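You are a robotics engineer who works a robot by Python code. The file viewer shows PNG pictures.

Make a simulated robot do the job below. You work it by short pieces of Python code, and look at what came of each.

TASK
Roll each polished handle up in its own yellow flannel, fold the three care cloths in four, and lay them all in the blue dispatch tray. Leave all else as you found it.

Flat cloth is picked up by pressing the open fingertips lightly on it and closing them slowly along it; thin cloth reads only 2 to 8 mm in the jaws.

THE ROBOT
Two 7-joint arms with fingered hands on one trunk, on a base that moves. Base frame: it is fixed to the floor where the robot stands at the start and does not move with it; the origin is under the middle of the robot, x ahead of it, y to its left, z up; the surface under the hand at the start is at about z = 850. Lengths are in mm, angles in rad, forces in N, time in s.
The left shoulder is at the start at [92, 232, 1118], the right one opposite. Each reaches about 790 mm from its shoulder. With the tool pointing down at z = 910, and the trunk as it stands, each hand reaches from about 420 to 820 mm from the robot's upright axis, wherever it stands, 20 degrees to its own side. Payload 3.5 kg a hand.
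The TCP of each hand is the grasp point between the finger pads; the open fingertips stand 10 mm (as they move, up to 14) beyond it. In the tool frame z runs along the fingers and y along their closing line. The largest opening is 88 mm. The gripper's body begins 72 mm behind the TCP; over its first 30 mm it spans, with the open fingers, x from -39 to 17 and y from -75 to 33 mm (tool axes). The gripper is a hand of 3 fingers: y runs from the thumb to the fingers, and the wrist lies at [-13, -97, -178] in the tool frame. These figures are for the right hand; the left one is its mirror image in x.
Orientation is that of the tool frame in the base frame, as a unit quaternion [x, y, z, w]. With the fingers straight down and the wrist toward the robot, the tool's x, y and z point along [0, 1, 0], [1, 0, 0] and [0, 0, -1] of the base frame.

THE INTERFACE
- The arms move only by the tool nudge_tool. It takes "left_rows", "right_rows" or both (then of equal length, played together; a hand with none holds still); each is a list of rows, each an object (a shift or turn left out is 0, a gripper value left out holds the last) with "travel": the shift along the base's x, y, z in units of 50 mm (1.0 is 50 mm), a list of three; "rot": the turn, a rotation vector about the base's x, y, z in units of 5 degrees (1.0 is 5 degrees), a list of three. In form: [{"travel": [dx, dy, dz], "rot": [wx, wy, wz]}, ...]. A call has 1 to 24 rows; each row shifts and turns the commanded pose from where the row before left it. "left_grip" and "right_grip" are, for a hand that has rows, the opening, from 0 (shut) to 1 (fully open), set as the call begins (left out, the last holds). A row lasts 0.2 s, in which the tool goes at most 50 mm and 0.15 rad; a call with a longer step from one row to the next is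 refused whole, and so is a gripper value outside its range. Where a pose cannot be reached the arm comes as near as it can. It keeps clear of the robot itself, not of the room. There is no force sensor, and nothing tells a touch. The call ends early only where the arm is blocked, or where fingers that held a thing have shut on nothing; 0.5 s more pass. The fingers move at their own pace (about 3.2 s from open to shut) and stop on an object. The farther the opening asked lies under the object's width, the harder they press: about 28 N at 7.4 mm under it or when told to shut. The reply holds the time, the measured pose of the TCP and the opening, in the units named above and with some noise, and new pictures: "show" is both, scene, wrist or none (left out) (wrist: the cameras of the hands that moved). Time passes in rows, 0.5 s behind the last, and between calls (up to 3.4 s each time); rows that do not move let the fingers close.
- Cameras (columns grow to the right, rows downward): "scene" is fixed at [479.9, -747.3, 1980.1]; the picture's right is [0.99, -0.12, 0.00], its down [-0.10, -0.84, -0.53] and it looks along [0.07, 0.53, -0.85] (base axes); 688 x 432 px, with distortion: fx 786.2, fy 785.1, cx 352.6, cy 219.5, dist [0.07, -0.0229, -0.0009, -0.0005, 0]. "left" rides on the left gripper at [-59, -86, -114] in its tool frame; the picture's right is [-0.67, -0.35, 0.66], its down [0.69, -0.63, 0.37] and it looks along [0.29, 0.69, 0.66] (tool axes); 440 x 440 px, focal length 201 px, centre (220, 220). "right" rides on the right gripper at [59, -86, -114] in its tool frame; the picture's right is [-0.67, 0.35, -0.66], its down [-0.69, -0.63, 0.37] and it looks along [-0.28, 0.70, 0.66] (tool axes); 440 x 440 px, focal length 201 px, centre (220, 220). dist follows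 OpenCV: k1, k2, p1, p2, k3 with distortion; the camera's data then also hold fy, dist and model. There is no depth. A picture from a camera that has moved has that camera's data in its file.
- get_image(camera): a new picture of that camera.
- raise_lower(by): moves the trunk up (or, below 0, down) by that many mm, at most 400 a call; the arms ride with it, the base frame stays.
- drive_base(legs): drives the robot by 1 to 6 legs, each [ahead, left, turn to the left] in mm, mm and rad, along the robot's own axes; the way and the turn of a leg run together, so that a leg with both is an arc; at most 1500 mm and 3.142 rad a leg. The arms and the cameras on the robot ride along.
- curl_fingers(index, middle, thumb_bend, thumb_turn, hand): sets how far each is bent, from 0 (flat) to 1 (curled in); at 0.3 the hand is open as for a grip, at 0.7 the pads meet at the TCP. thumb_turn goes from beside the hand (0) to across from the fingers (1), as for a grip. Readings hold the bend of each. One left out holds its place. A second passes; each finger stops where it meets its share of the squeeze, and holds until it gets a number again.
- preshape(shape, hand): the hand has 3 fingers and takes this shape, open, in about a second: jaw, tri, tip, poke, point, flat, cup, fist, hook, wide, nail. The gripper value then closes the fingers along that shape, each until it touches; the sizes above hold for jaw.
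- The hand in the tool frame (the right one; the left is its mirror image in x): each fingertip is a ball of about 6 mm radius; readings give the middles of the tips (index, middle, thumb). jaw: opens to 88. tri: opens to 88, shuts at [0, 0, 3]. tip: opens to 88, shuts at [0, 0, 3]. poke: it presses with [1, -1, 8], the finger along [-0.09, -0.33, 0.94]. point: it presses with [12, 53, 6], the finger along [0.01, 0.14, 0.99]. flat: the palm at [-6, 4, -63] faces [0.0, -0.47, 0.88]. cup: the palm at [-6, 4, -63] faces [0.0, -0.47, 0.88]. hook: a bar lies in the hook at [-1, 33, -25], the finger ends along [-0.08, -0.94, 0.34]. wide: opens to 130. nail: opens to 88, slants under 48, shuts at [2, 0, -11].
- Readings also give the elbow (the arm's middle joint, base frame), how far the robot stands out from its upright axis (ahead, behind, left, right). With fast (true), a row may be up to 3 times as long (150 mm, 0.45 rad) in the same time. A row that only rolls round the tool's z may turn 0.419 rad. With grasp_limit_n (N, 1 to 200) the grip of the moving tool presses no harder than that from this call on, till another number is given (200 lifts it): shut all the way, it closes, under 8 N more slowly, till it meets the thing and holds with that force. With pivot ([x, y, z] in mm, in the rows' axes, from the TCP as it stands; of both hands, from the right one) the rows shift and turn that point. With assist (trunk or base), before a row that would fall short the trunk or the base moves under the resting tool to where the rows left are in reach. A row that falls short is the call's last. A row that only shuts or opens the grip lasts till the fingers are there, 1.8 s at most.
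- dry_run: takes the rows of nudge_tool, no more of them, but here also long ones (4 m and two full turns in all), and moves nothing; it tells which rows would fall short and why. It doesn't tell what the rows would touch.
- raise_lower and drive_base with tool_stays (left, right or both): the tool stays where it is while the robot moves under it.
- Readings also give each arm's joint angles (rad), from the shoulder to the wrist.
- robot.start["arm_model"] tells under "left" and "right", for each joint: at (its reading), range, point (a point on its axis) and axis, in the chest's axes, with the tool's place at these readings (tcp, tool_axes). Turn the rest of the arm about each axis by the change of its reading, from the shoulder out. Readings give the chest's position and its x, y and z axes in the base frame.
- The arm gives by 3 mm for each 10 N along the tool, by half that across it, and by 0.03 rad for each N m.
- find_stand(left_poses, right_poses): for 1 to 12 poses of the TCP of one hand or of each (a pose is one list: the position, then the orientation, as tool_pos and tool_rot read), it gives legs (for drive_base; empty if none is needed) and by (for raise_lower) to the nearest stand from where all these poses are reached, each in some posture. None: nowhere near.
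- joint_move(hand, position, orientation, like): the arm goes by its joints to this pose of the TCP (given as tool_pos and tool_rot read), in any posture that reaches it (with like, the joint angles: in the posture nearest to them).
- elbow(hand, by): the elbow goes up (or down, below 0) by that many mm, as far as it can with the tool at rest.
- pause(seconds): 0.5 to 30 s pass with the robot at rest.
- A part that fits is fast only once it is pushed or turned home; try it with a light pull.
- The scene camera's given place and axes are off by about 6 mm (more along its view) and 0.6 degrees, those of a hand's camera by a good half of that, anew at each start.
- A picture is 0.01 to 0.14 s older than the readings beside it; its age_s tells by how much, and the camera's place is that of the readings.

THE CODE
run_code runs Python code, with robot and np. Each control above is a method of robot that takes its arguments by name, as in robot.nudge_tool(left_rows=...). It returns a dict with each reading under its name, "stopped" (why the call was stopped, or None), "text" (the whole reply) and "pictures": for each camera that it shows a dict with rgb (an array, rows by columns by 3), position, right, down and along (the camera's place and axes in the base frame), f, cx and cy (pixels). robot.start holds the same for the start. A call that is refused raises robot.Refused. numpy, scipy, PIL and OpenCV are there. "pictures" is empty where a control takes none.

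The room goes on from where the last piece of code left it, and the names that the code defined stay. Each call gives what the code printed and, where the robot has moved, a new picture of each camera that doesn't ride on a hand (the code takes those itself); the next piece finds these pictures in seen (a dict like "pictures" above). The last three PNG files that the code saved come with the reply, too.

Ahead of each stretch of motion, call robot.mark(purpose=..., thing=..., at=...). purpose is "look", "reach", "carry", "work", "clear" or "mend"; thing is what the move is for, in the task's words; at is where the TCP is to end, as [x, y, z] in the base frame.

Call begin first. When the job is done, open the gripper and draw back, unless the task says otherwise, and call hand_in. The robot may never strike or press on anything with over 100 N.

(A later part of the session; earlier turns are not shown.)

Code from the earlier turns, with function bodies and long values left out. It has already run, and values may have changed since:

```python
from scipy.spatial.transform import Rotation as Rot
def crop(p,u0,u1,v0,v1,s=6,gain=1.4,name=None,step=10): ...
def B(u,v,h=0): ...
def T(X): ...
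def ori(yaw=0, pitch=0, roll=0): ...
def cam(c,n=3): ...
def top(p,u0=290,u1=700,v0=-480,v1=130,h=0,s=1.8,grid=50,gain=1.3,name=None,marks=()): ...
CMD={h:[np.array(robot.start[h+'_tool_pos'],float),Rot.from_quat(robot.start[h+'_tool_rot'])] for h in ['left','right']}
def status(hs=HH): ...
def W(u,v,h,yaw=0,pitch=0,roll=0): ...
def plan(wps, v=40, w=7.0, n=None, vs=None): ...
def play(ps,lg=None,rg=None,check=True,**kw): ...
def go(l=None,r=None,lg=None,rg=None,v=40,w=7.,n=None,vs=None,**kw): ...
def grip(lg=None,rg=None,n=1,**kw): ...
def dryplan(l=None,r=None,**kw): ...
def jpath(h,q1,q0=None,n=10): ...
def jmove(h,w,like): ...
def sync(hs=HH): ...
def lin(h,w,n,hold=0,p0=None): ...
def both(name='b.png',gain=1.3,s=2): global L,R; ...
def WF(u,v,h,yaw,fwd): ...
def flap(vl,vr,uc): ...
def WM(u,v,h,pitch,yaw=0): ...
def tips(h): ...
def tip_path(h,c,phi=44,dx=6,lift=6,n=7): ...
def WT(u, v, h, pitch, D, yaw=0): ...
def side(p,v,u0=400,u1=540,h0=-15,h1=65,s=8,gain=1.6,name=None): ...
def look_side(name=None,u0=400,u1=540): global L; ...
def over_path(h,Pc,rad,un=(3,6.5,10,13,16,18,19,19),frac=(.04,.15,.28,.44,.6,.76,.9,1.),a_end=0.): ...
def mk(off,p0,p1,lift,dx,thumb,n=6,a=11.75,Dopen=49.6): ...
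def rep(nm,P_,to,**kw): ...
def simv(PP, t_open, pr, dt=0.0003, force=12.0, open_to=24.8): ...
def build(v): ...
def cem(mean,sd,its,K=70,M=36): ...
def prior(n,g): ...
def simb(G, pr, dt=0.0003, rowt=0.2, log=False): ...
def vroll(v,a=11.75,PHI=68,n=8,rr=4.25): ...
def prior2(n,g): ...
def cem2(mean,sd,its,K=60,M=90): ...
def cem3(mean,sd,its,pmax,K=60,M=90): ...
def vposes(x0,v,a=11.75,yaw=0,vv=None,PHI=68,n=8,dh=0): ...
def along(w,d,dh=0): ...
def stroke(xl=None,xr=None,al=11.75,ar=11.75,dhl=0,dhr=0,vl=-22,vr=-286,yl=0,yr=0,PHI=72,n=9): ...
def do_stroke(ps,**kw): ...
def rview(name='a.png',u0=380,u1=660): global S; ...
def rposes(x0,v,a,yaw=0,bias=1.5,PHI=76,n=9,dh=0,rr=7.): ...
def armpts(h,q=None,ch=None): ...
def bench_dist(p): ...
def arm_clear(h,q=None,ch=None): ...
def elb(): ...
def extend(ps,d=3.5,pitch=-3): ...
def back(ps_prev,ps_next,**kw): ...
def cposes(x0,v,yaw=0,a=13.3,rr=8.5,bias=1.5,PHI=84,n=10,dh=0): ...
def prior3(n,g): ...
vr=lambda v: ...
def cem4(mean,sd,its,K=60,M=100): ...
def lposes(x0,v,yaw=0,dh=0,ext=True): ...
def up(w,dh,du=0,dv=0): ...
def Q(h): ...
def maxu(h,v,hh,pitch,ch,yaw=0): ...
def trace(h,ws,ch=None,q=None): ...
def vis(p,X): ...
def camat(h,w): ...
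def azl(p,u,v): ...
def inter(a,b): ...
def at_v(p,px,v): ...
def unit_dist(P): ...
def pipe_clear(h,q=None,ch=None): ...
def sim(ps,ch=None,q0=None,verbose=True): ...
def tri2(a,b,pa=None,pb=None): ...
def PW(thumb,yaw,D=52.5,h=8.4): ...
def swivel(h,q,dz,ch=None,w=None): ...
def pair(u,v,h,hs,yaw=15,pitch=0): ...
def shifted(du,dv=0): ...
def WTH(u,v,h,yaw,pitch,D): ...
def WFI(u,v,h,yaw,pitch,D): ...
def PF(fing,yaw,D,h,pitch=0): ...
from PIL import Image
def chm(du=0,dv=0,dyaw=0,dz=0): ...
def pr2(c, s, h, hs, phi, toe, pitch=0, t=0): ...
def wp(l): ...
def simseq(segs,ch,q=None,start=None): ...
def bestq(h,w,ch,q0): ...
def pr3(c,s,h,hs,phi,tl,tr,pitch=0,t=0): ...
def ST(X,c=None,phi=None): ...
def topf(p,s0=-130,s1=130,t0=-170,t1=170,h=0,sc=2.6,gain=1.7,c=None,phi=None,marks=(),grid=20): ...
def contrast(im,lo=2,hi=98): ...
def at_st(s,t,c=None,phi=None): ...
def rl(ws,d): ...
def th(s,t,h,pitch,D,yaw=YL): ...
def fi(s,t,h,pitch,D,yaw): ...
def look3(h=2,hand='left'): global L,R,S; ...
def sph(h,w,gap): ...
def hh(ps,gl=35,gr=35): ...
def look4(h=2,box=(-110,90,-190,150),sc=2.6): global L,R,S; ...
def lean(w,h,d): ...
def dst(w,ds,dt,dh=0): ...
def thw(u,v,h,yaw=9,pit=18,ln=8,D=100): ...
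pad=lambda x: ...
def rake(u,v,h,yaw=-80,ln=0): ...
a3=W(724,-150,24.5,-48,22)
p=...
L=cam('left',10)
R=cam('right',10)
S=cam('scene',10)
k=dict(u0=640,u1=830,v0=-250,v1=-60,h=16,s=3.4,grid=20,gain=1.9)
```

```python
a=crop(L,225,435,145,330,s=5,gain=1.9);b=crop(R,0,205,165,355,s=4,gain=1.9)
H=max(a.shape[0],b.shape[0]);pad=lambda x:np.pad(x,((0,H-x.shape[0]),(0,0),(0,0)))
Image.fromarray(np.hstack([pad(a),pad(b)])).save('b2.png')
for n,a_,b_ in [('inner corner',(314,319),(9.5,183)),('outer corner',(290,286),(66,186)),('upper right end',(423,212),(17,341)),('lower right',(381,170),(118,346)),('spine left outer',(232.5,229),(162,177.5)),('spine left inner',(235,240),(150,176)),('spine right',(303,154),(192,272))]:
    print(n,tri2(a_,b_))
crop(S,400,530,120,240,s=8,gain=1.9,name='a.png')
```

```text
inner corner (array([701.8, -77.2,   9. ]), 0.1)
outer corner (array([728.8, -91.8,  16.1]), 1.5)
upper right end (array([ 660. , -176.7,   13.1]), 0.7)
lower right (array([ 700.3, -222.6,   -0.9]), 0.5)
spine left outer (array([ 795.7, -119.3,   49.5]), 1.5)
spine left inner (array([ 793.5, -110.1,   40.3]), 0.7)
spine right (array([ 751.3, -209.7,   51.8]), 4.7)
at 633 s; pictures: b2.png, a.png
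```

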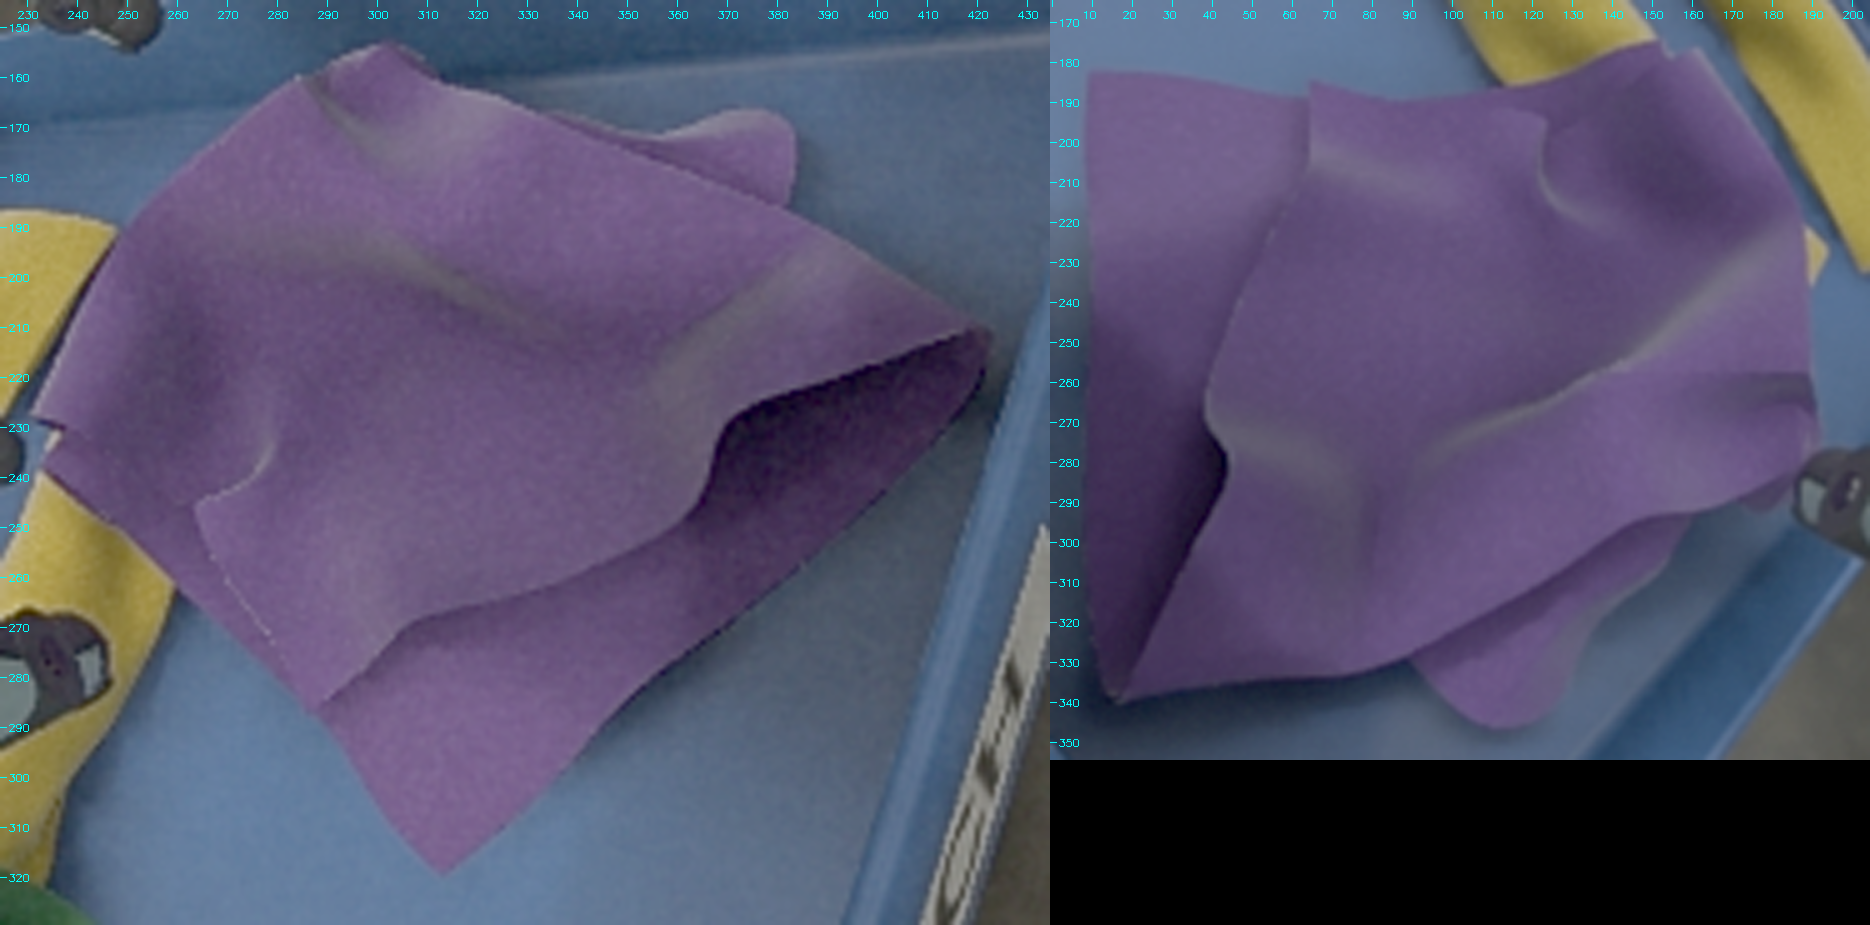

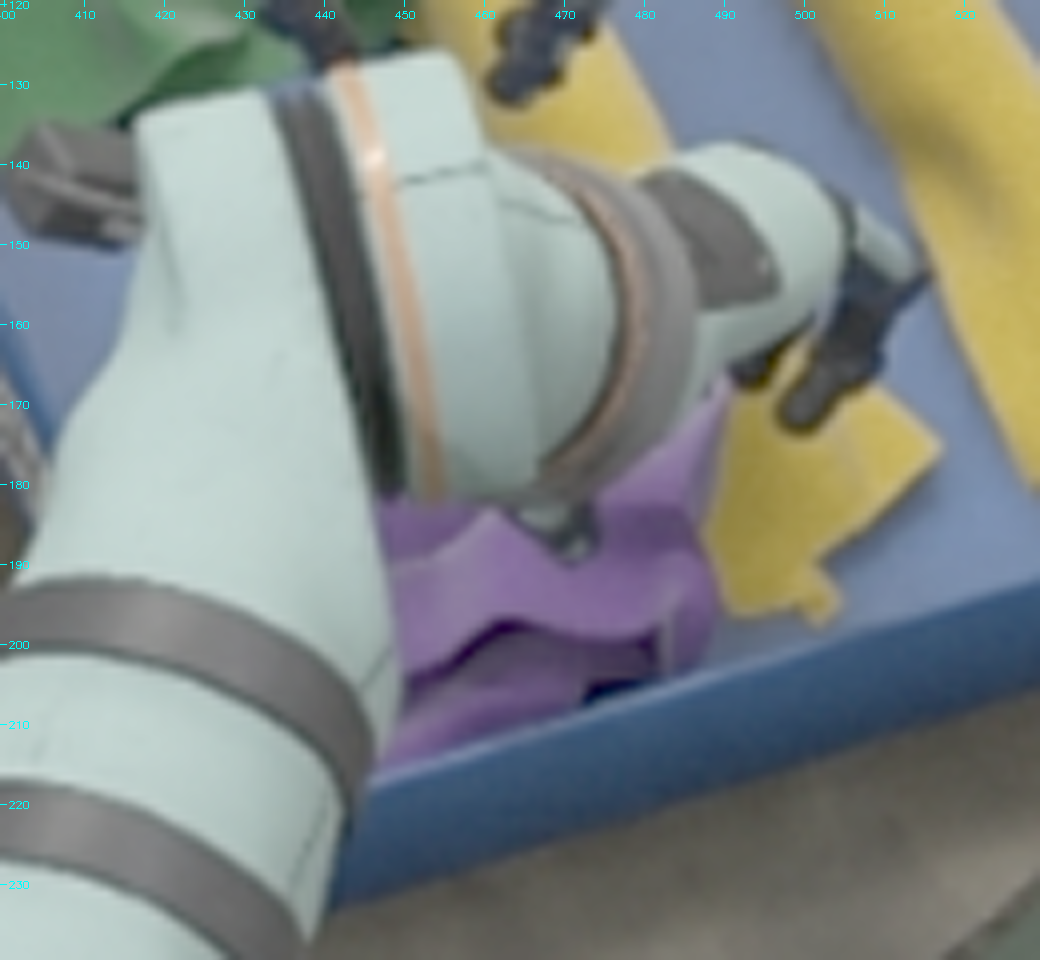

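```python
g0=WTH(708,-92,8.6,-23,0,39)
g1=WTH(684,-108,8.6,-10,0,29)
b0=tuple(CMD['right'])
p=plan({'left':[up(g0,30,4,2),g0]},v=14);p['right']=[b0]*len(p['left']);sim(p);print(hh(p,26,40),hh({'left':[g1],'right':[b0]},26,40))
print([T(p_).round().tolist() for p_,r in sph('left',g1,16)][-2:])
robot.mark(purpose='mend',thing='purple care cloth (square the upper half)',at=[float(x) for x in g0[0]])
play({'left':p['left']})
status(['left']);both('b.png',gain=1.7)
```

```text
left 7 err 0 margin 0.97 bench 137 pipe 803 dq 0.07 q [ 1.37  0.57 -0.71  1.13  1.3  -1.39  0.68] elbow [405. 105. 137.]
right 7 err 0 margin 0.89 bench 222 pipe 352 dq 0.02 q [ 1.72  0.49 -1.1   1.    1.34 -1.19  0.96] elbow [ 427. -448.  222.]
(np.float64(25.9), 3, 0, 0) (np.float64(29.4), 0, 0, 0)
[[684.0, -108.0, 11.0], [668.0, -105.0, 56.0]]
left uvh [727.2 -99.4  14.2] err [1.2 0.2 3.1] rot err [-0.4 -0.3 -0. ] gap 25.9 bend [0.59, 0.58, 0.59, 1.0] 
     tips [[743.0, -110.8, 11.3], [748.5, -98.9, 10.9], [707.7, -90.9, 11.6]] q [1.37, 0.572, -0.695, 1.148, 1.295, -1.401, 0.682]
at 635 s; pictures: scene, b.png
```

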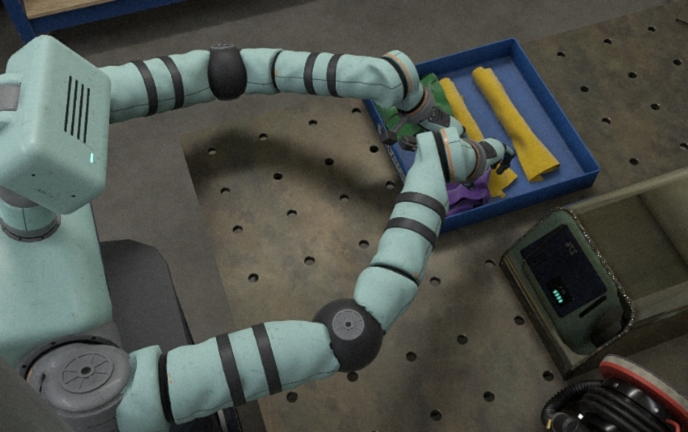

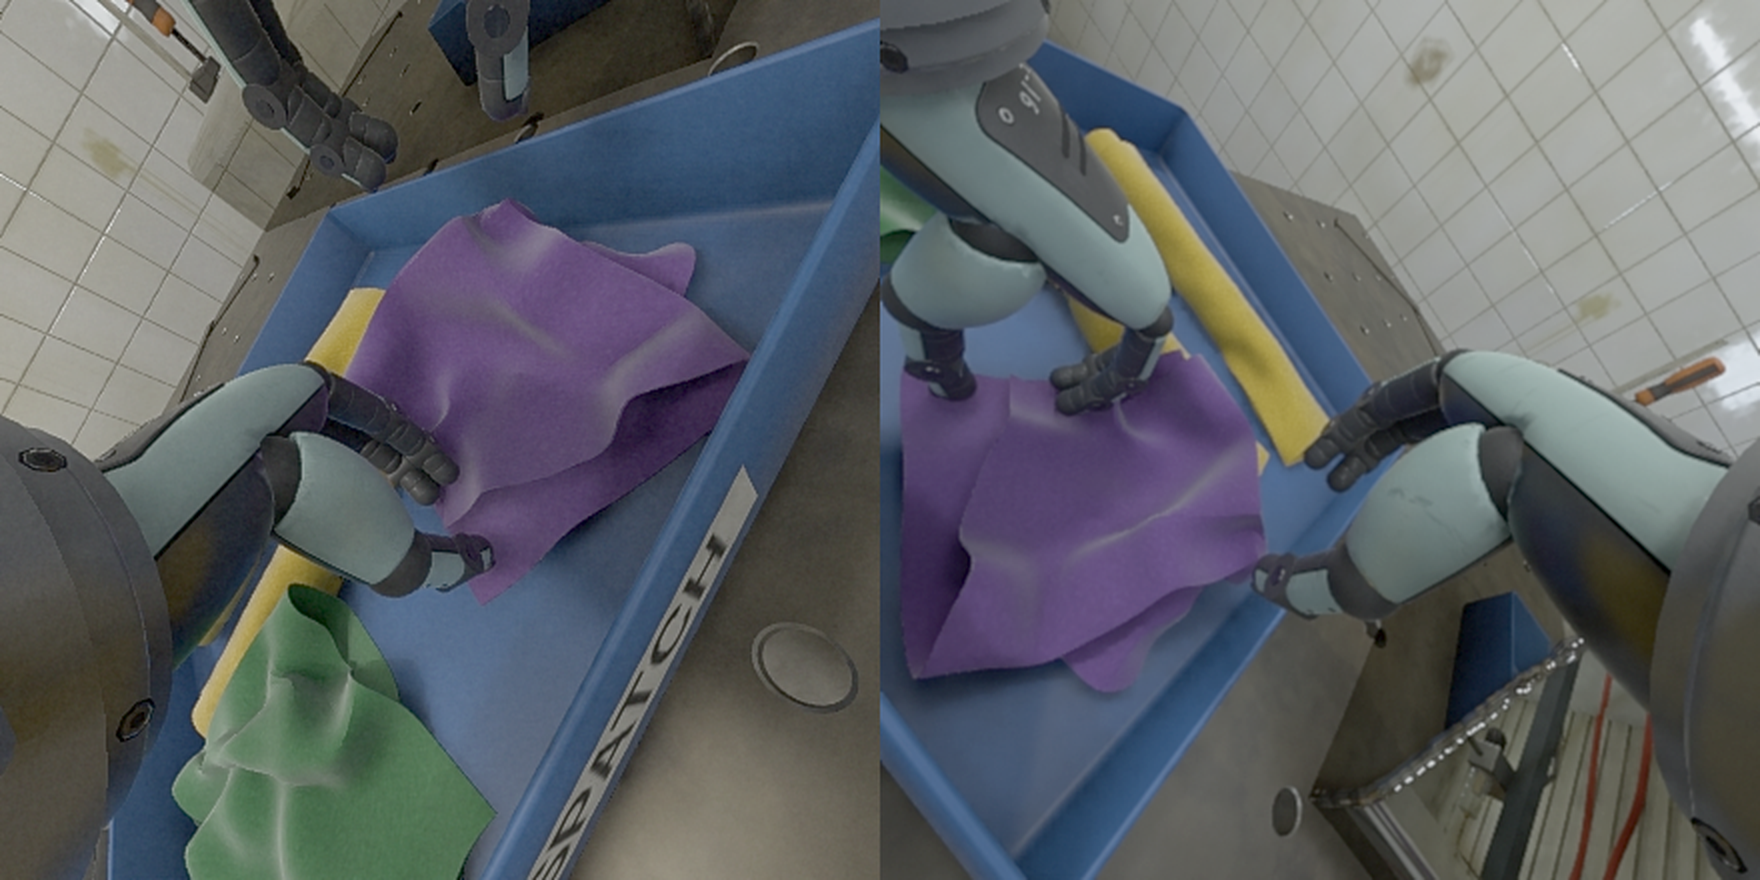

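```python
g1=WTH(684,-106,9.8,-10,0,29)
robot.mark(purpose='mend',thing='purple care cloth (square the upper half)',at=[float(x) for x in g1[0]])
try: play({'left':lin('left',g1,7,1)},16,None)
except RuntimeError as e: print(e)
status(['left']);both('b.png',gain=1.7)
```

```text
left uvh [ 699.3 -108.5   14.5] err [ 1.1 -0.   2.2] rot err [-0.2  0.  -0. ] gap 9.7 bend [0.67, 0.66, 0.66, 1.0] 
     tips [[708.9, -114.3, 11.3], [710.7, -100.8, 11.1], [690.1, -106.5, 12.7]] q [1.337, 0.588, -0.737, 1.347, 1.197, -1.587, 1.134]
at 637 s; pictures: scene, b.png
```

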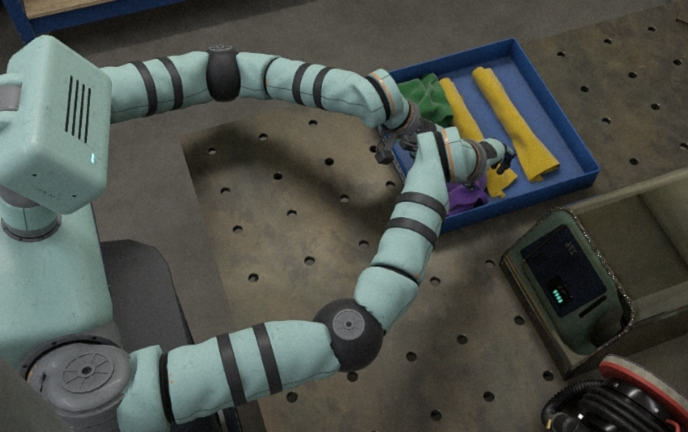

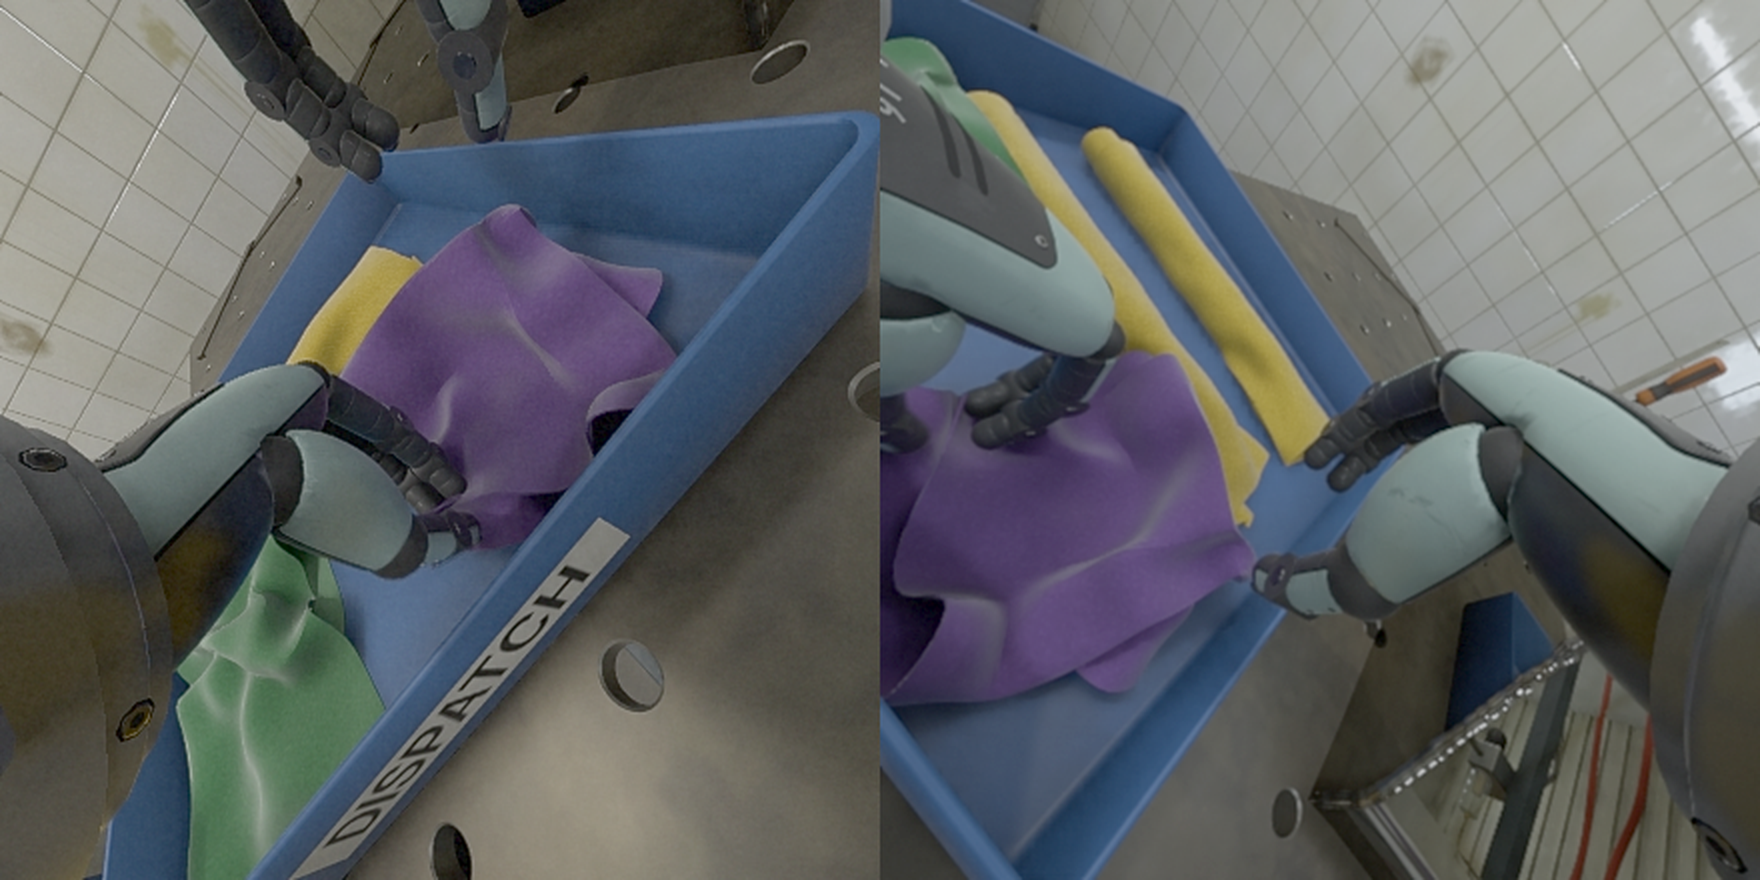

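```python
L=cam('left',10);R=cam('right',10);S=cam('scene',10)
k=dict(u0=640,u1=830,v0=-250,v1=-60,h=14,s=3.4,grid=20,gain=1.9)
Image.fromarray(np.hstack([top(L,**k),top(R,**k),top(S,**k)])).save('c.png')
a=crop(L,160,360,90,290,s=5,gain=1.9);b=crop(R,0,205,165,365,s=4,gain=1.9)
H=max(a.shape[0],b.shape[0]);pad=lambda x:np.pad(x,((0,H-x.shape[0]),(0,0),(0,0)))
Image.fromarray(np.hstack([pad(a),pad(b)])).save('b2.png')
print(tri2((256,103),(181,272)),tri2((330,136),(118,346)),tri2((297,203),(31,298)))
crop(S,400,530,120,240,s=8,gain=1.9,name='a.png')
```

```text
(array([ 752.2, -209.5,   41.3]), 5.2) (array([ 697.9, -220.1,    7.7]), 0.7) (array([ 668.5, -163.5,   33.2]), 2.1)
at 637 s; pictures: c.png, b2.png, a.png
```

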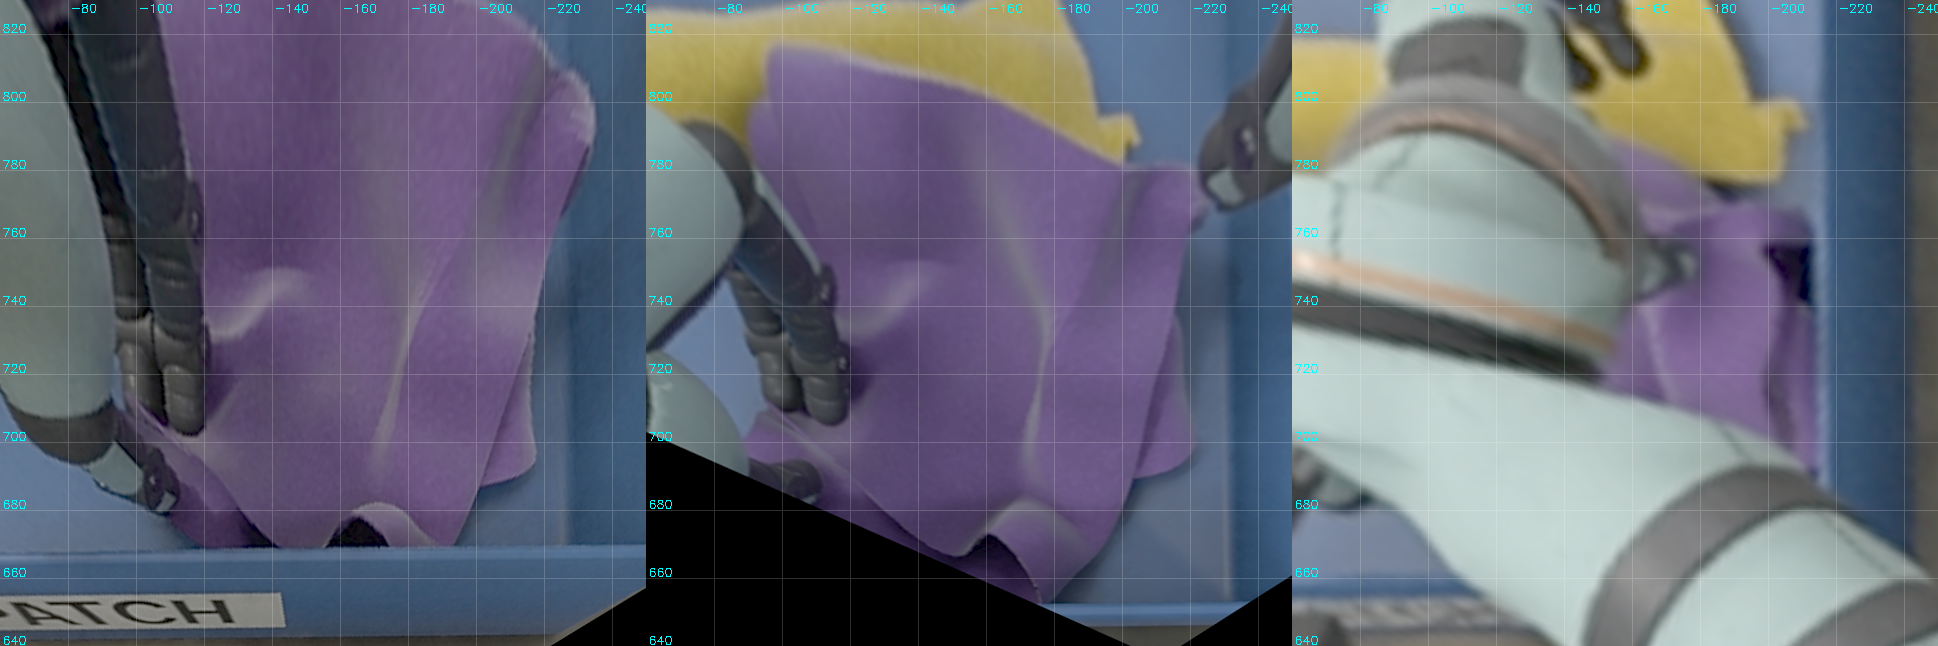

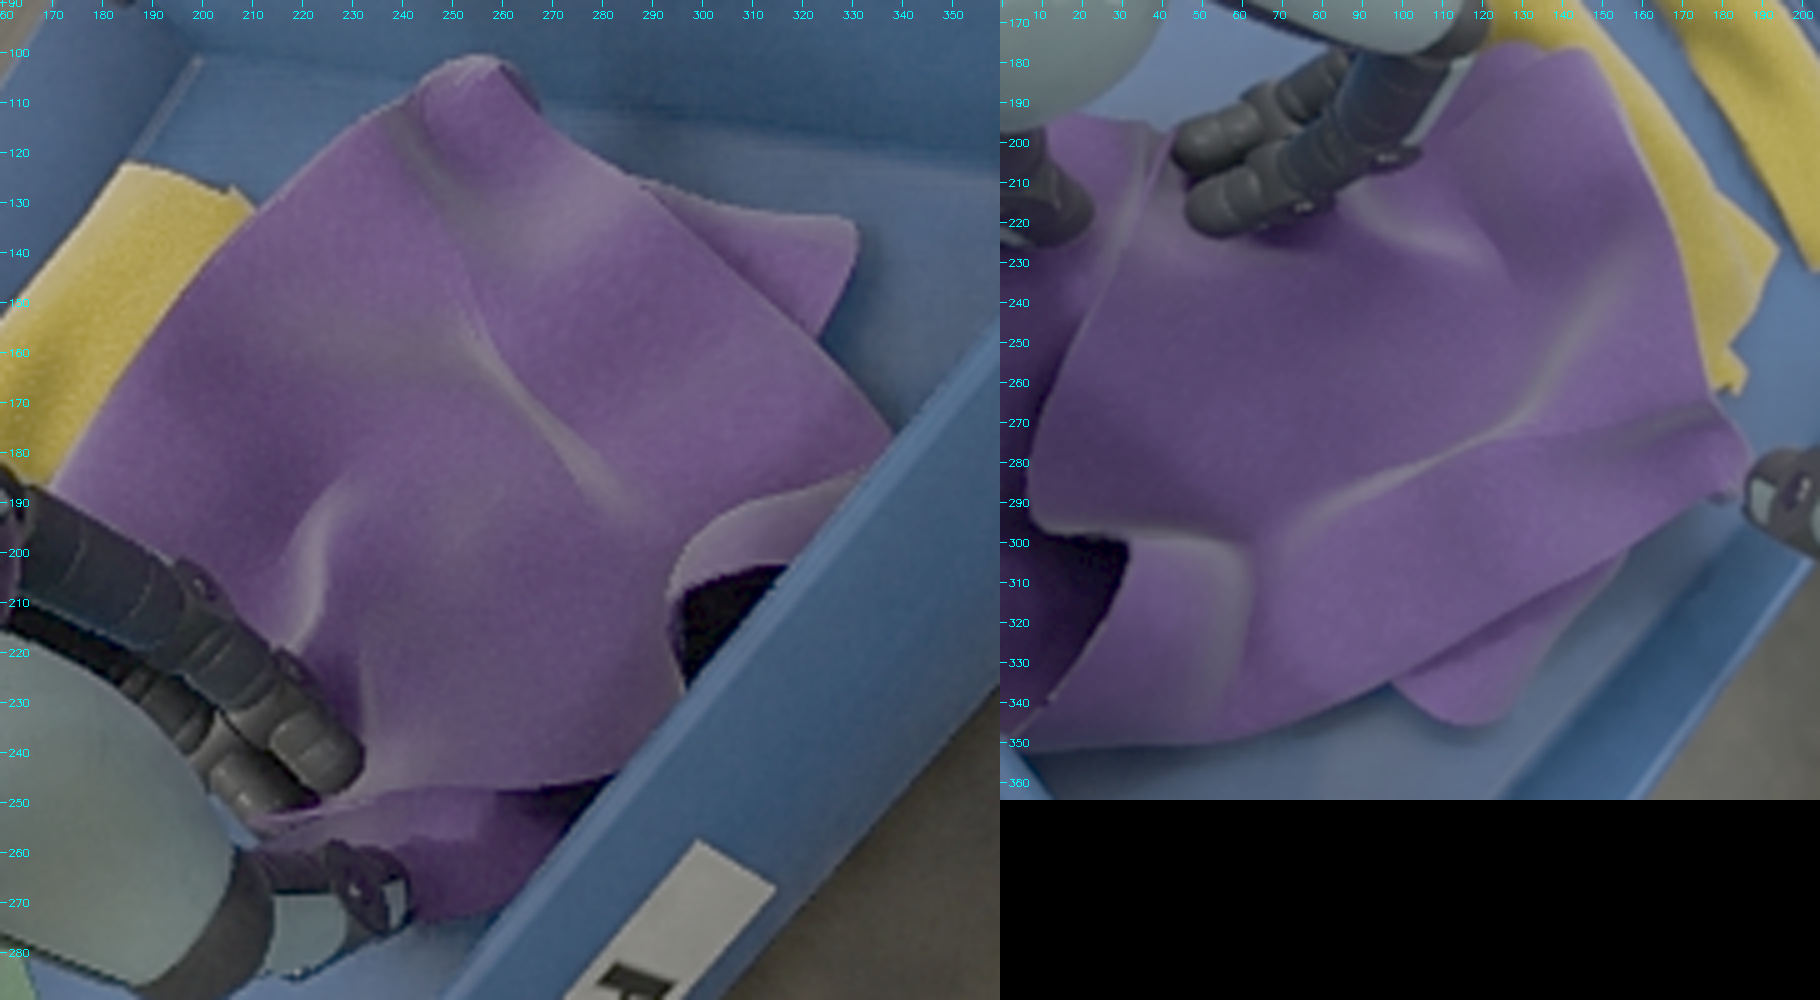

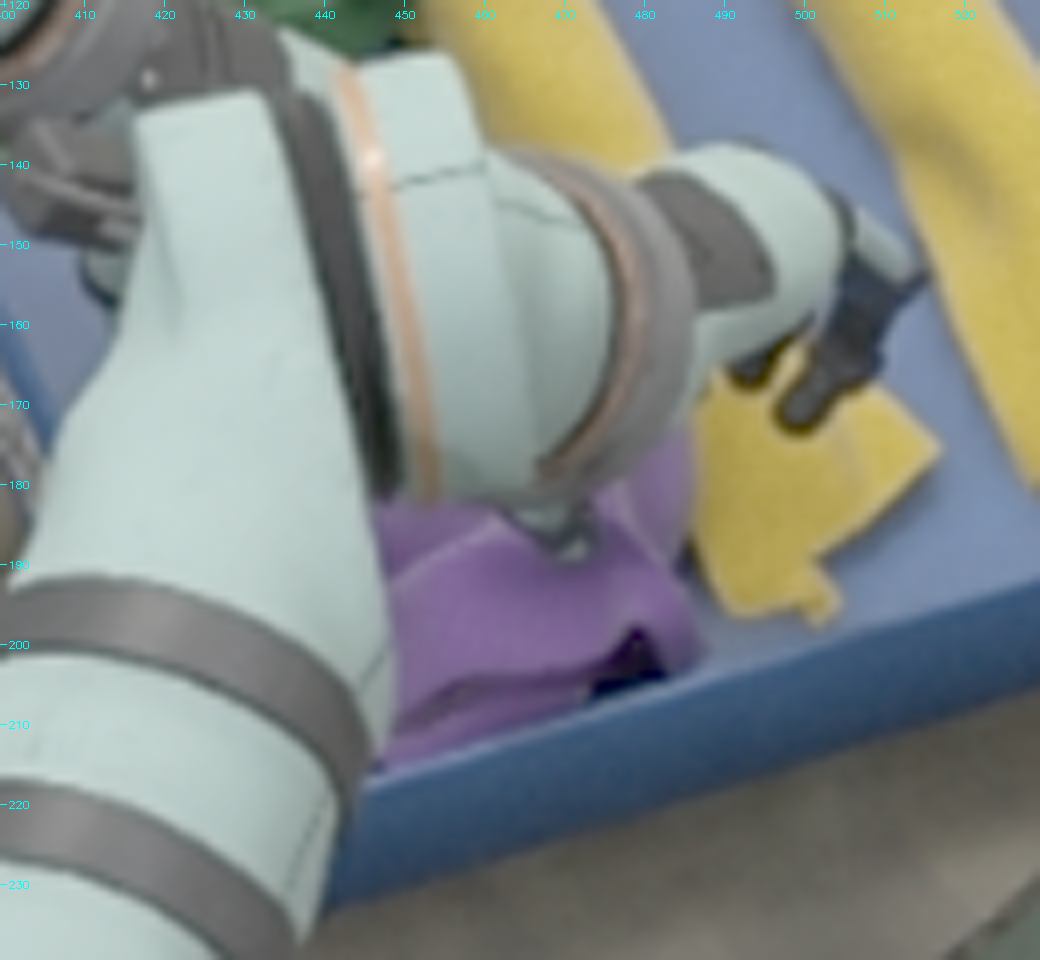

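```python
def thD(u,v,h,yaw,pit,ln,D):
    r=ori(yaw,pit)*Rot.from_euler('y',ln,degrees=True)
    return (B(u,v,h)-r.apply([0,-D/2,2.5]),r)
r0=thD(701,-214,8.8,11,15,-11,37);r1=thD(684,-215,8.5,9,8,-9,85)
for w_,g_ in ((r0,24),(r1,72)): print([T(p_).round().tolist() for p_,r in sph('right',w_,g_)][-5:])
lw=W(722,-60,88,-32,6)
p=plan({'left':[up(tuple(CMD['left']),28,4,4),W(715,-78,72,-28,4),lw,lw],'right':[tuple(CMD['right']),W(738,-207,80,17,10),up(r0,32),r0]},v=16);sim(p);print(hh(p,20,30))
```

```text
[[746.0, -197.0, 63.0], [719.0, -200.0, 83.0], [736.0, -209.0, 21.0], [700.0, -214.0, 11.0], [674.0, -210.0, 50.0]]
[[768.0, -195.0, 61.0], [735.0, -199.0, 84.0], [767.0, -203.0, 23.0], [684.0, -215.0, 11.0], [676.0, -209.0, 55.0]]
left 11 err 0 margin 0.99 bench 132 pipe 764 dq 0.22 q [ 1.37  0.71 -0.58  1.25  1.49 -1.43  0.47] elbow [396. 146. 158.]
right 11 err 0 margin 0.89 bench 162 pipe 338 dq 0.20 q [ 1.61  0.49 -1.27  1.26  0.94 -1.36  1.49] elbow [ 422. -456.  186.]
(np.float64(7.2), 2, 0, 0)
at 637 s; pictures: none, as the robot has not moved
```

```python
p=plan({'left':[up(tuple(CMD['left']),28,4,6),W(715,-70,72,-30,4),lw,lw],'right':[tuple(CMD['right']),W(738,-207,80,17,10),up(r0,32),r0]},v=16);print(hh(p,20,30))
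robot.mark(purpose='mend',thing='purple care cloth (even out the right side)',at=[float(x) for x in r0[0]])
play(p,20,24,grasp_limit_n=200)
status(['right']);both('b.png',gain=1.7)
```

```text
(np.float64(8.6), 2, 0, 0)
right uvh [ 717.2 -209.6   18.7] err [-0.6  0.6  2.7] rot err [0.3 0.3 0.1] gap 23.2 bend [0.59, 0.6, 0.6, 1.0] 
     tips [[734.5, -201.5, 19.5], [736.0, -216.0, 22.0], [700.2, -213.8, 11.0]] q [1.632, 0.503, -1.29, 1.283, 0.963, -1.365, 1.499]
at 641 s; pictures: scene, b.png
```

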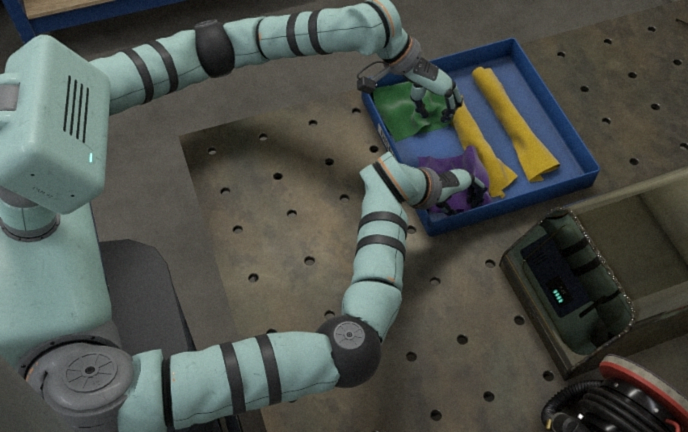

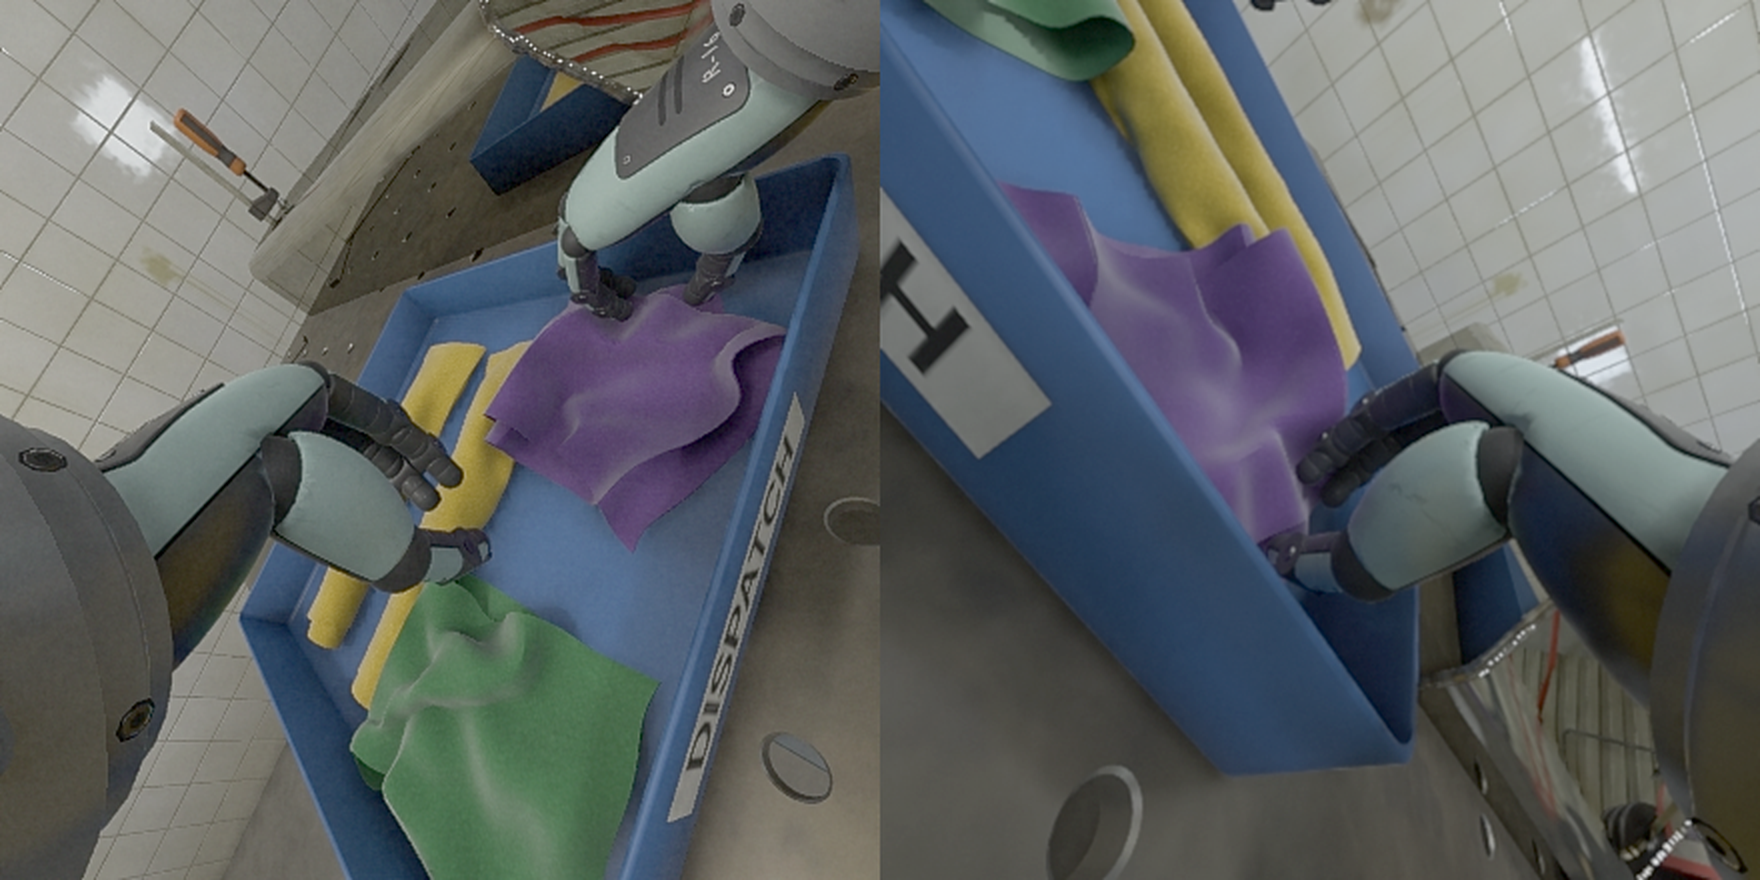

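```python
r1=thD(685,-215,9.0,8,6,-8,85)
robot.mark(purpose='mend',thing='purple care cloth (even out the right side)',at=[float(x) for x in r1[0]])
play({'right':lin('right',r1,9,1)},None,72,grasp_limit_n=200)
status(['right']);both('b.png',gain=1.7)
```

```text
right uvh [ 726.8 -208.4   16.6] err [0.2 0.4 0.7] rot err [0.1 0.4 0.2] gap 63.6 bend [0.43, 0.44, 0.39, 1.0] 
     tips [[761.6, -200.1, 15.6], [762.2, -213.3, 18.4], [688.0, -217.2, 11.5]] q [1.67, 0.422, -1.234, 1.061, 1.176, -1.372, 1.333]
at 644 s; pictures: scene, b.png
```

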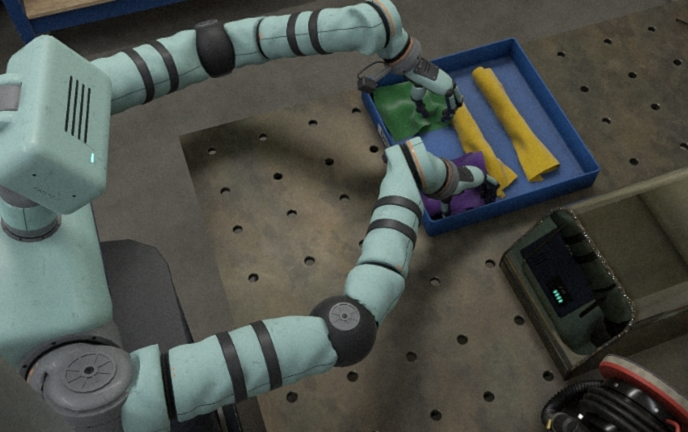

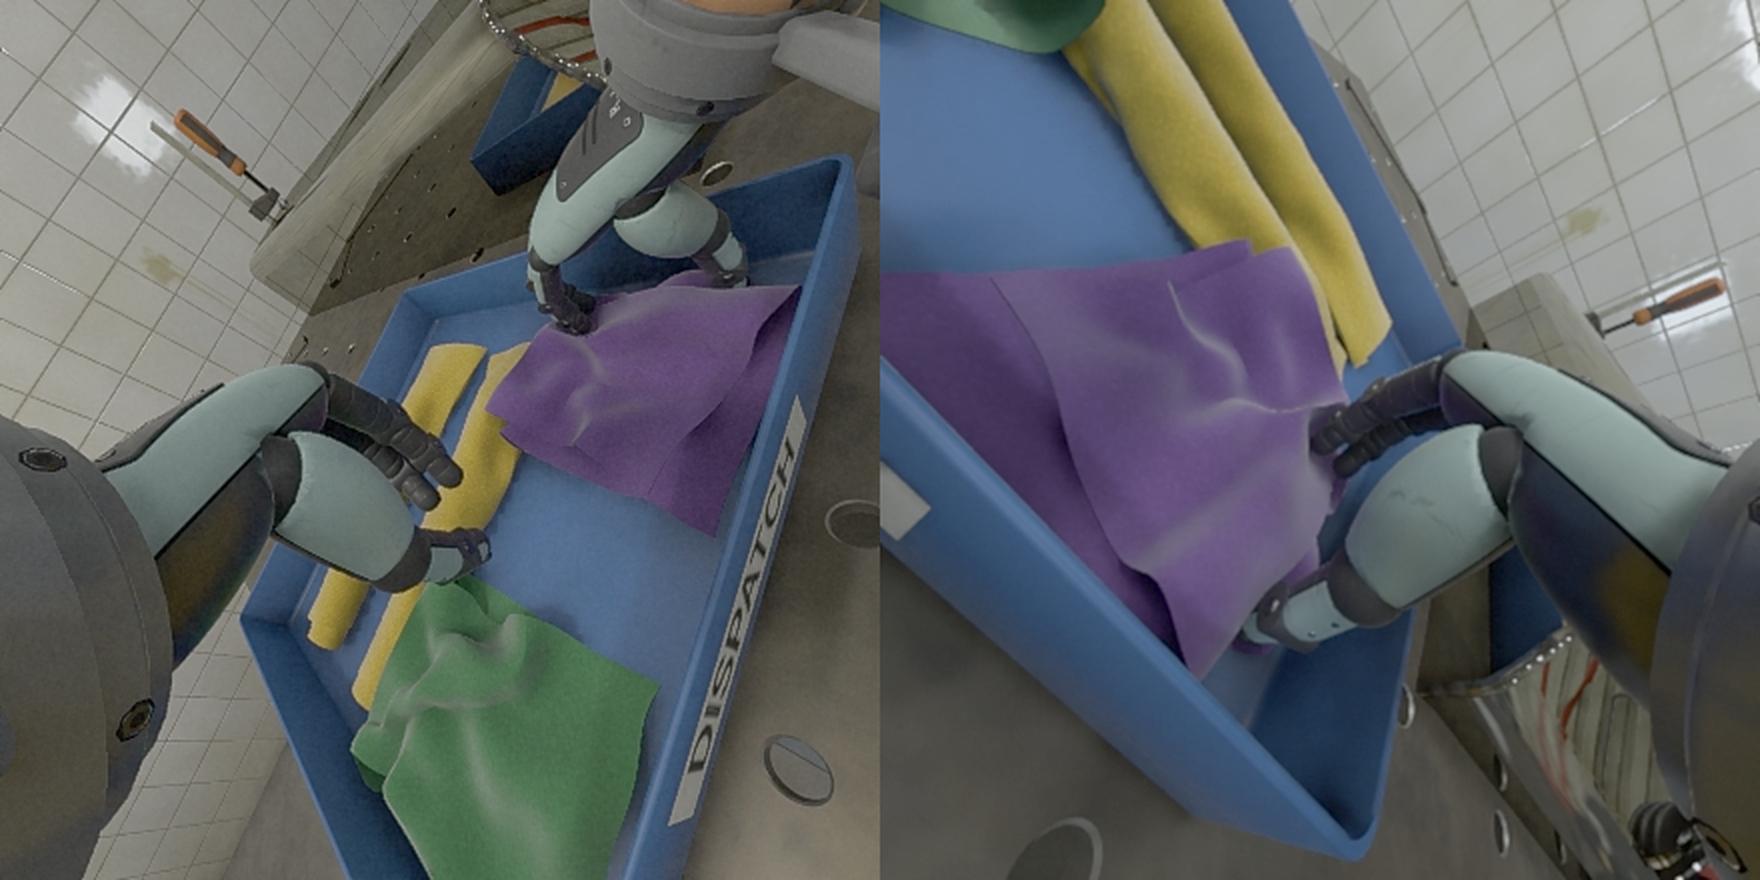

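```python
robot.mark(purpose='clear',thing='purple care cloth',at=[float(x) for x in B(738,-208,88)])
go(r=[up(tuple(CMD['right']),26,1,0),W(738,-208,88,18,6)],v=18)
L=cam('left',10);R=cam('right',10);S=cam('scene',10)
k=dict(u0=640,u1=830,v0=-250,v1=-60,h=12,s=3.4,grid=20,gain=1.9)
Image.fromarray(np.hstack([top(L,**k),top(R,**k),top(S,**k)])).save('c.png')
a=crop(L,235,415,120,280,s=5,gain=1.9);b=crop(R,0,215,165,375,s=4,gain=1.9)
H=max(a.shape[0],b.shape[0]);pad=lambda x:np.pad(x,((0,H-x.shape[0]),(0,0),(0,0)))
Image.fromarray(np.hstack([pad(a),pad(b)])).save('b2.png')
crop(S,400,530,120,240,s=8,gain=1.9,name='a.png')
```

```text
at 645 s; pictures: scene, c.png, b2.png, a.png
```

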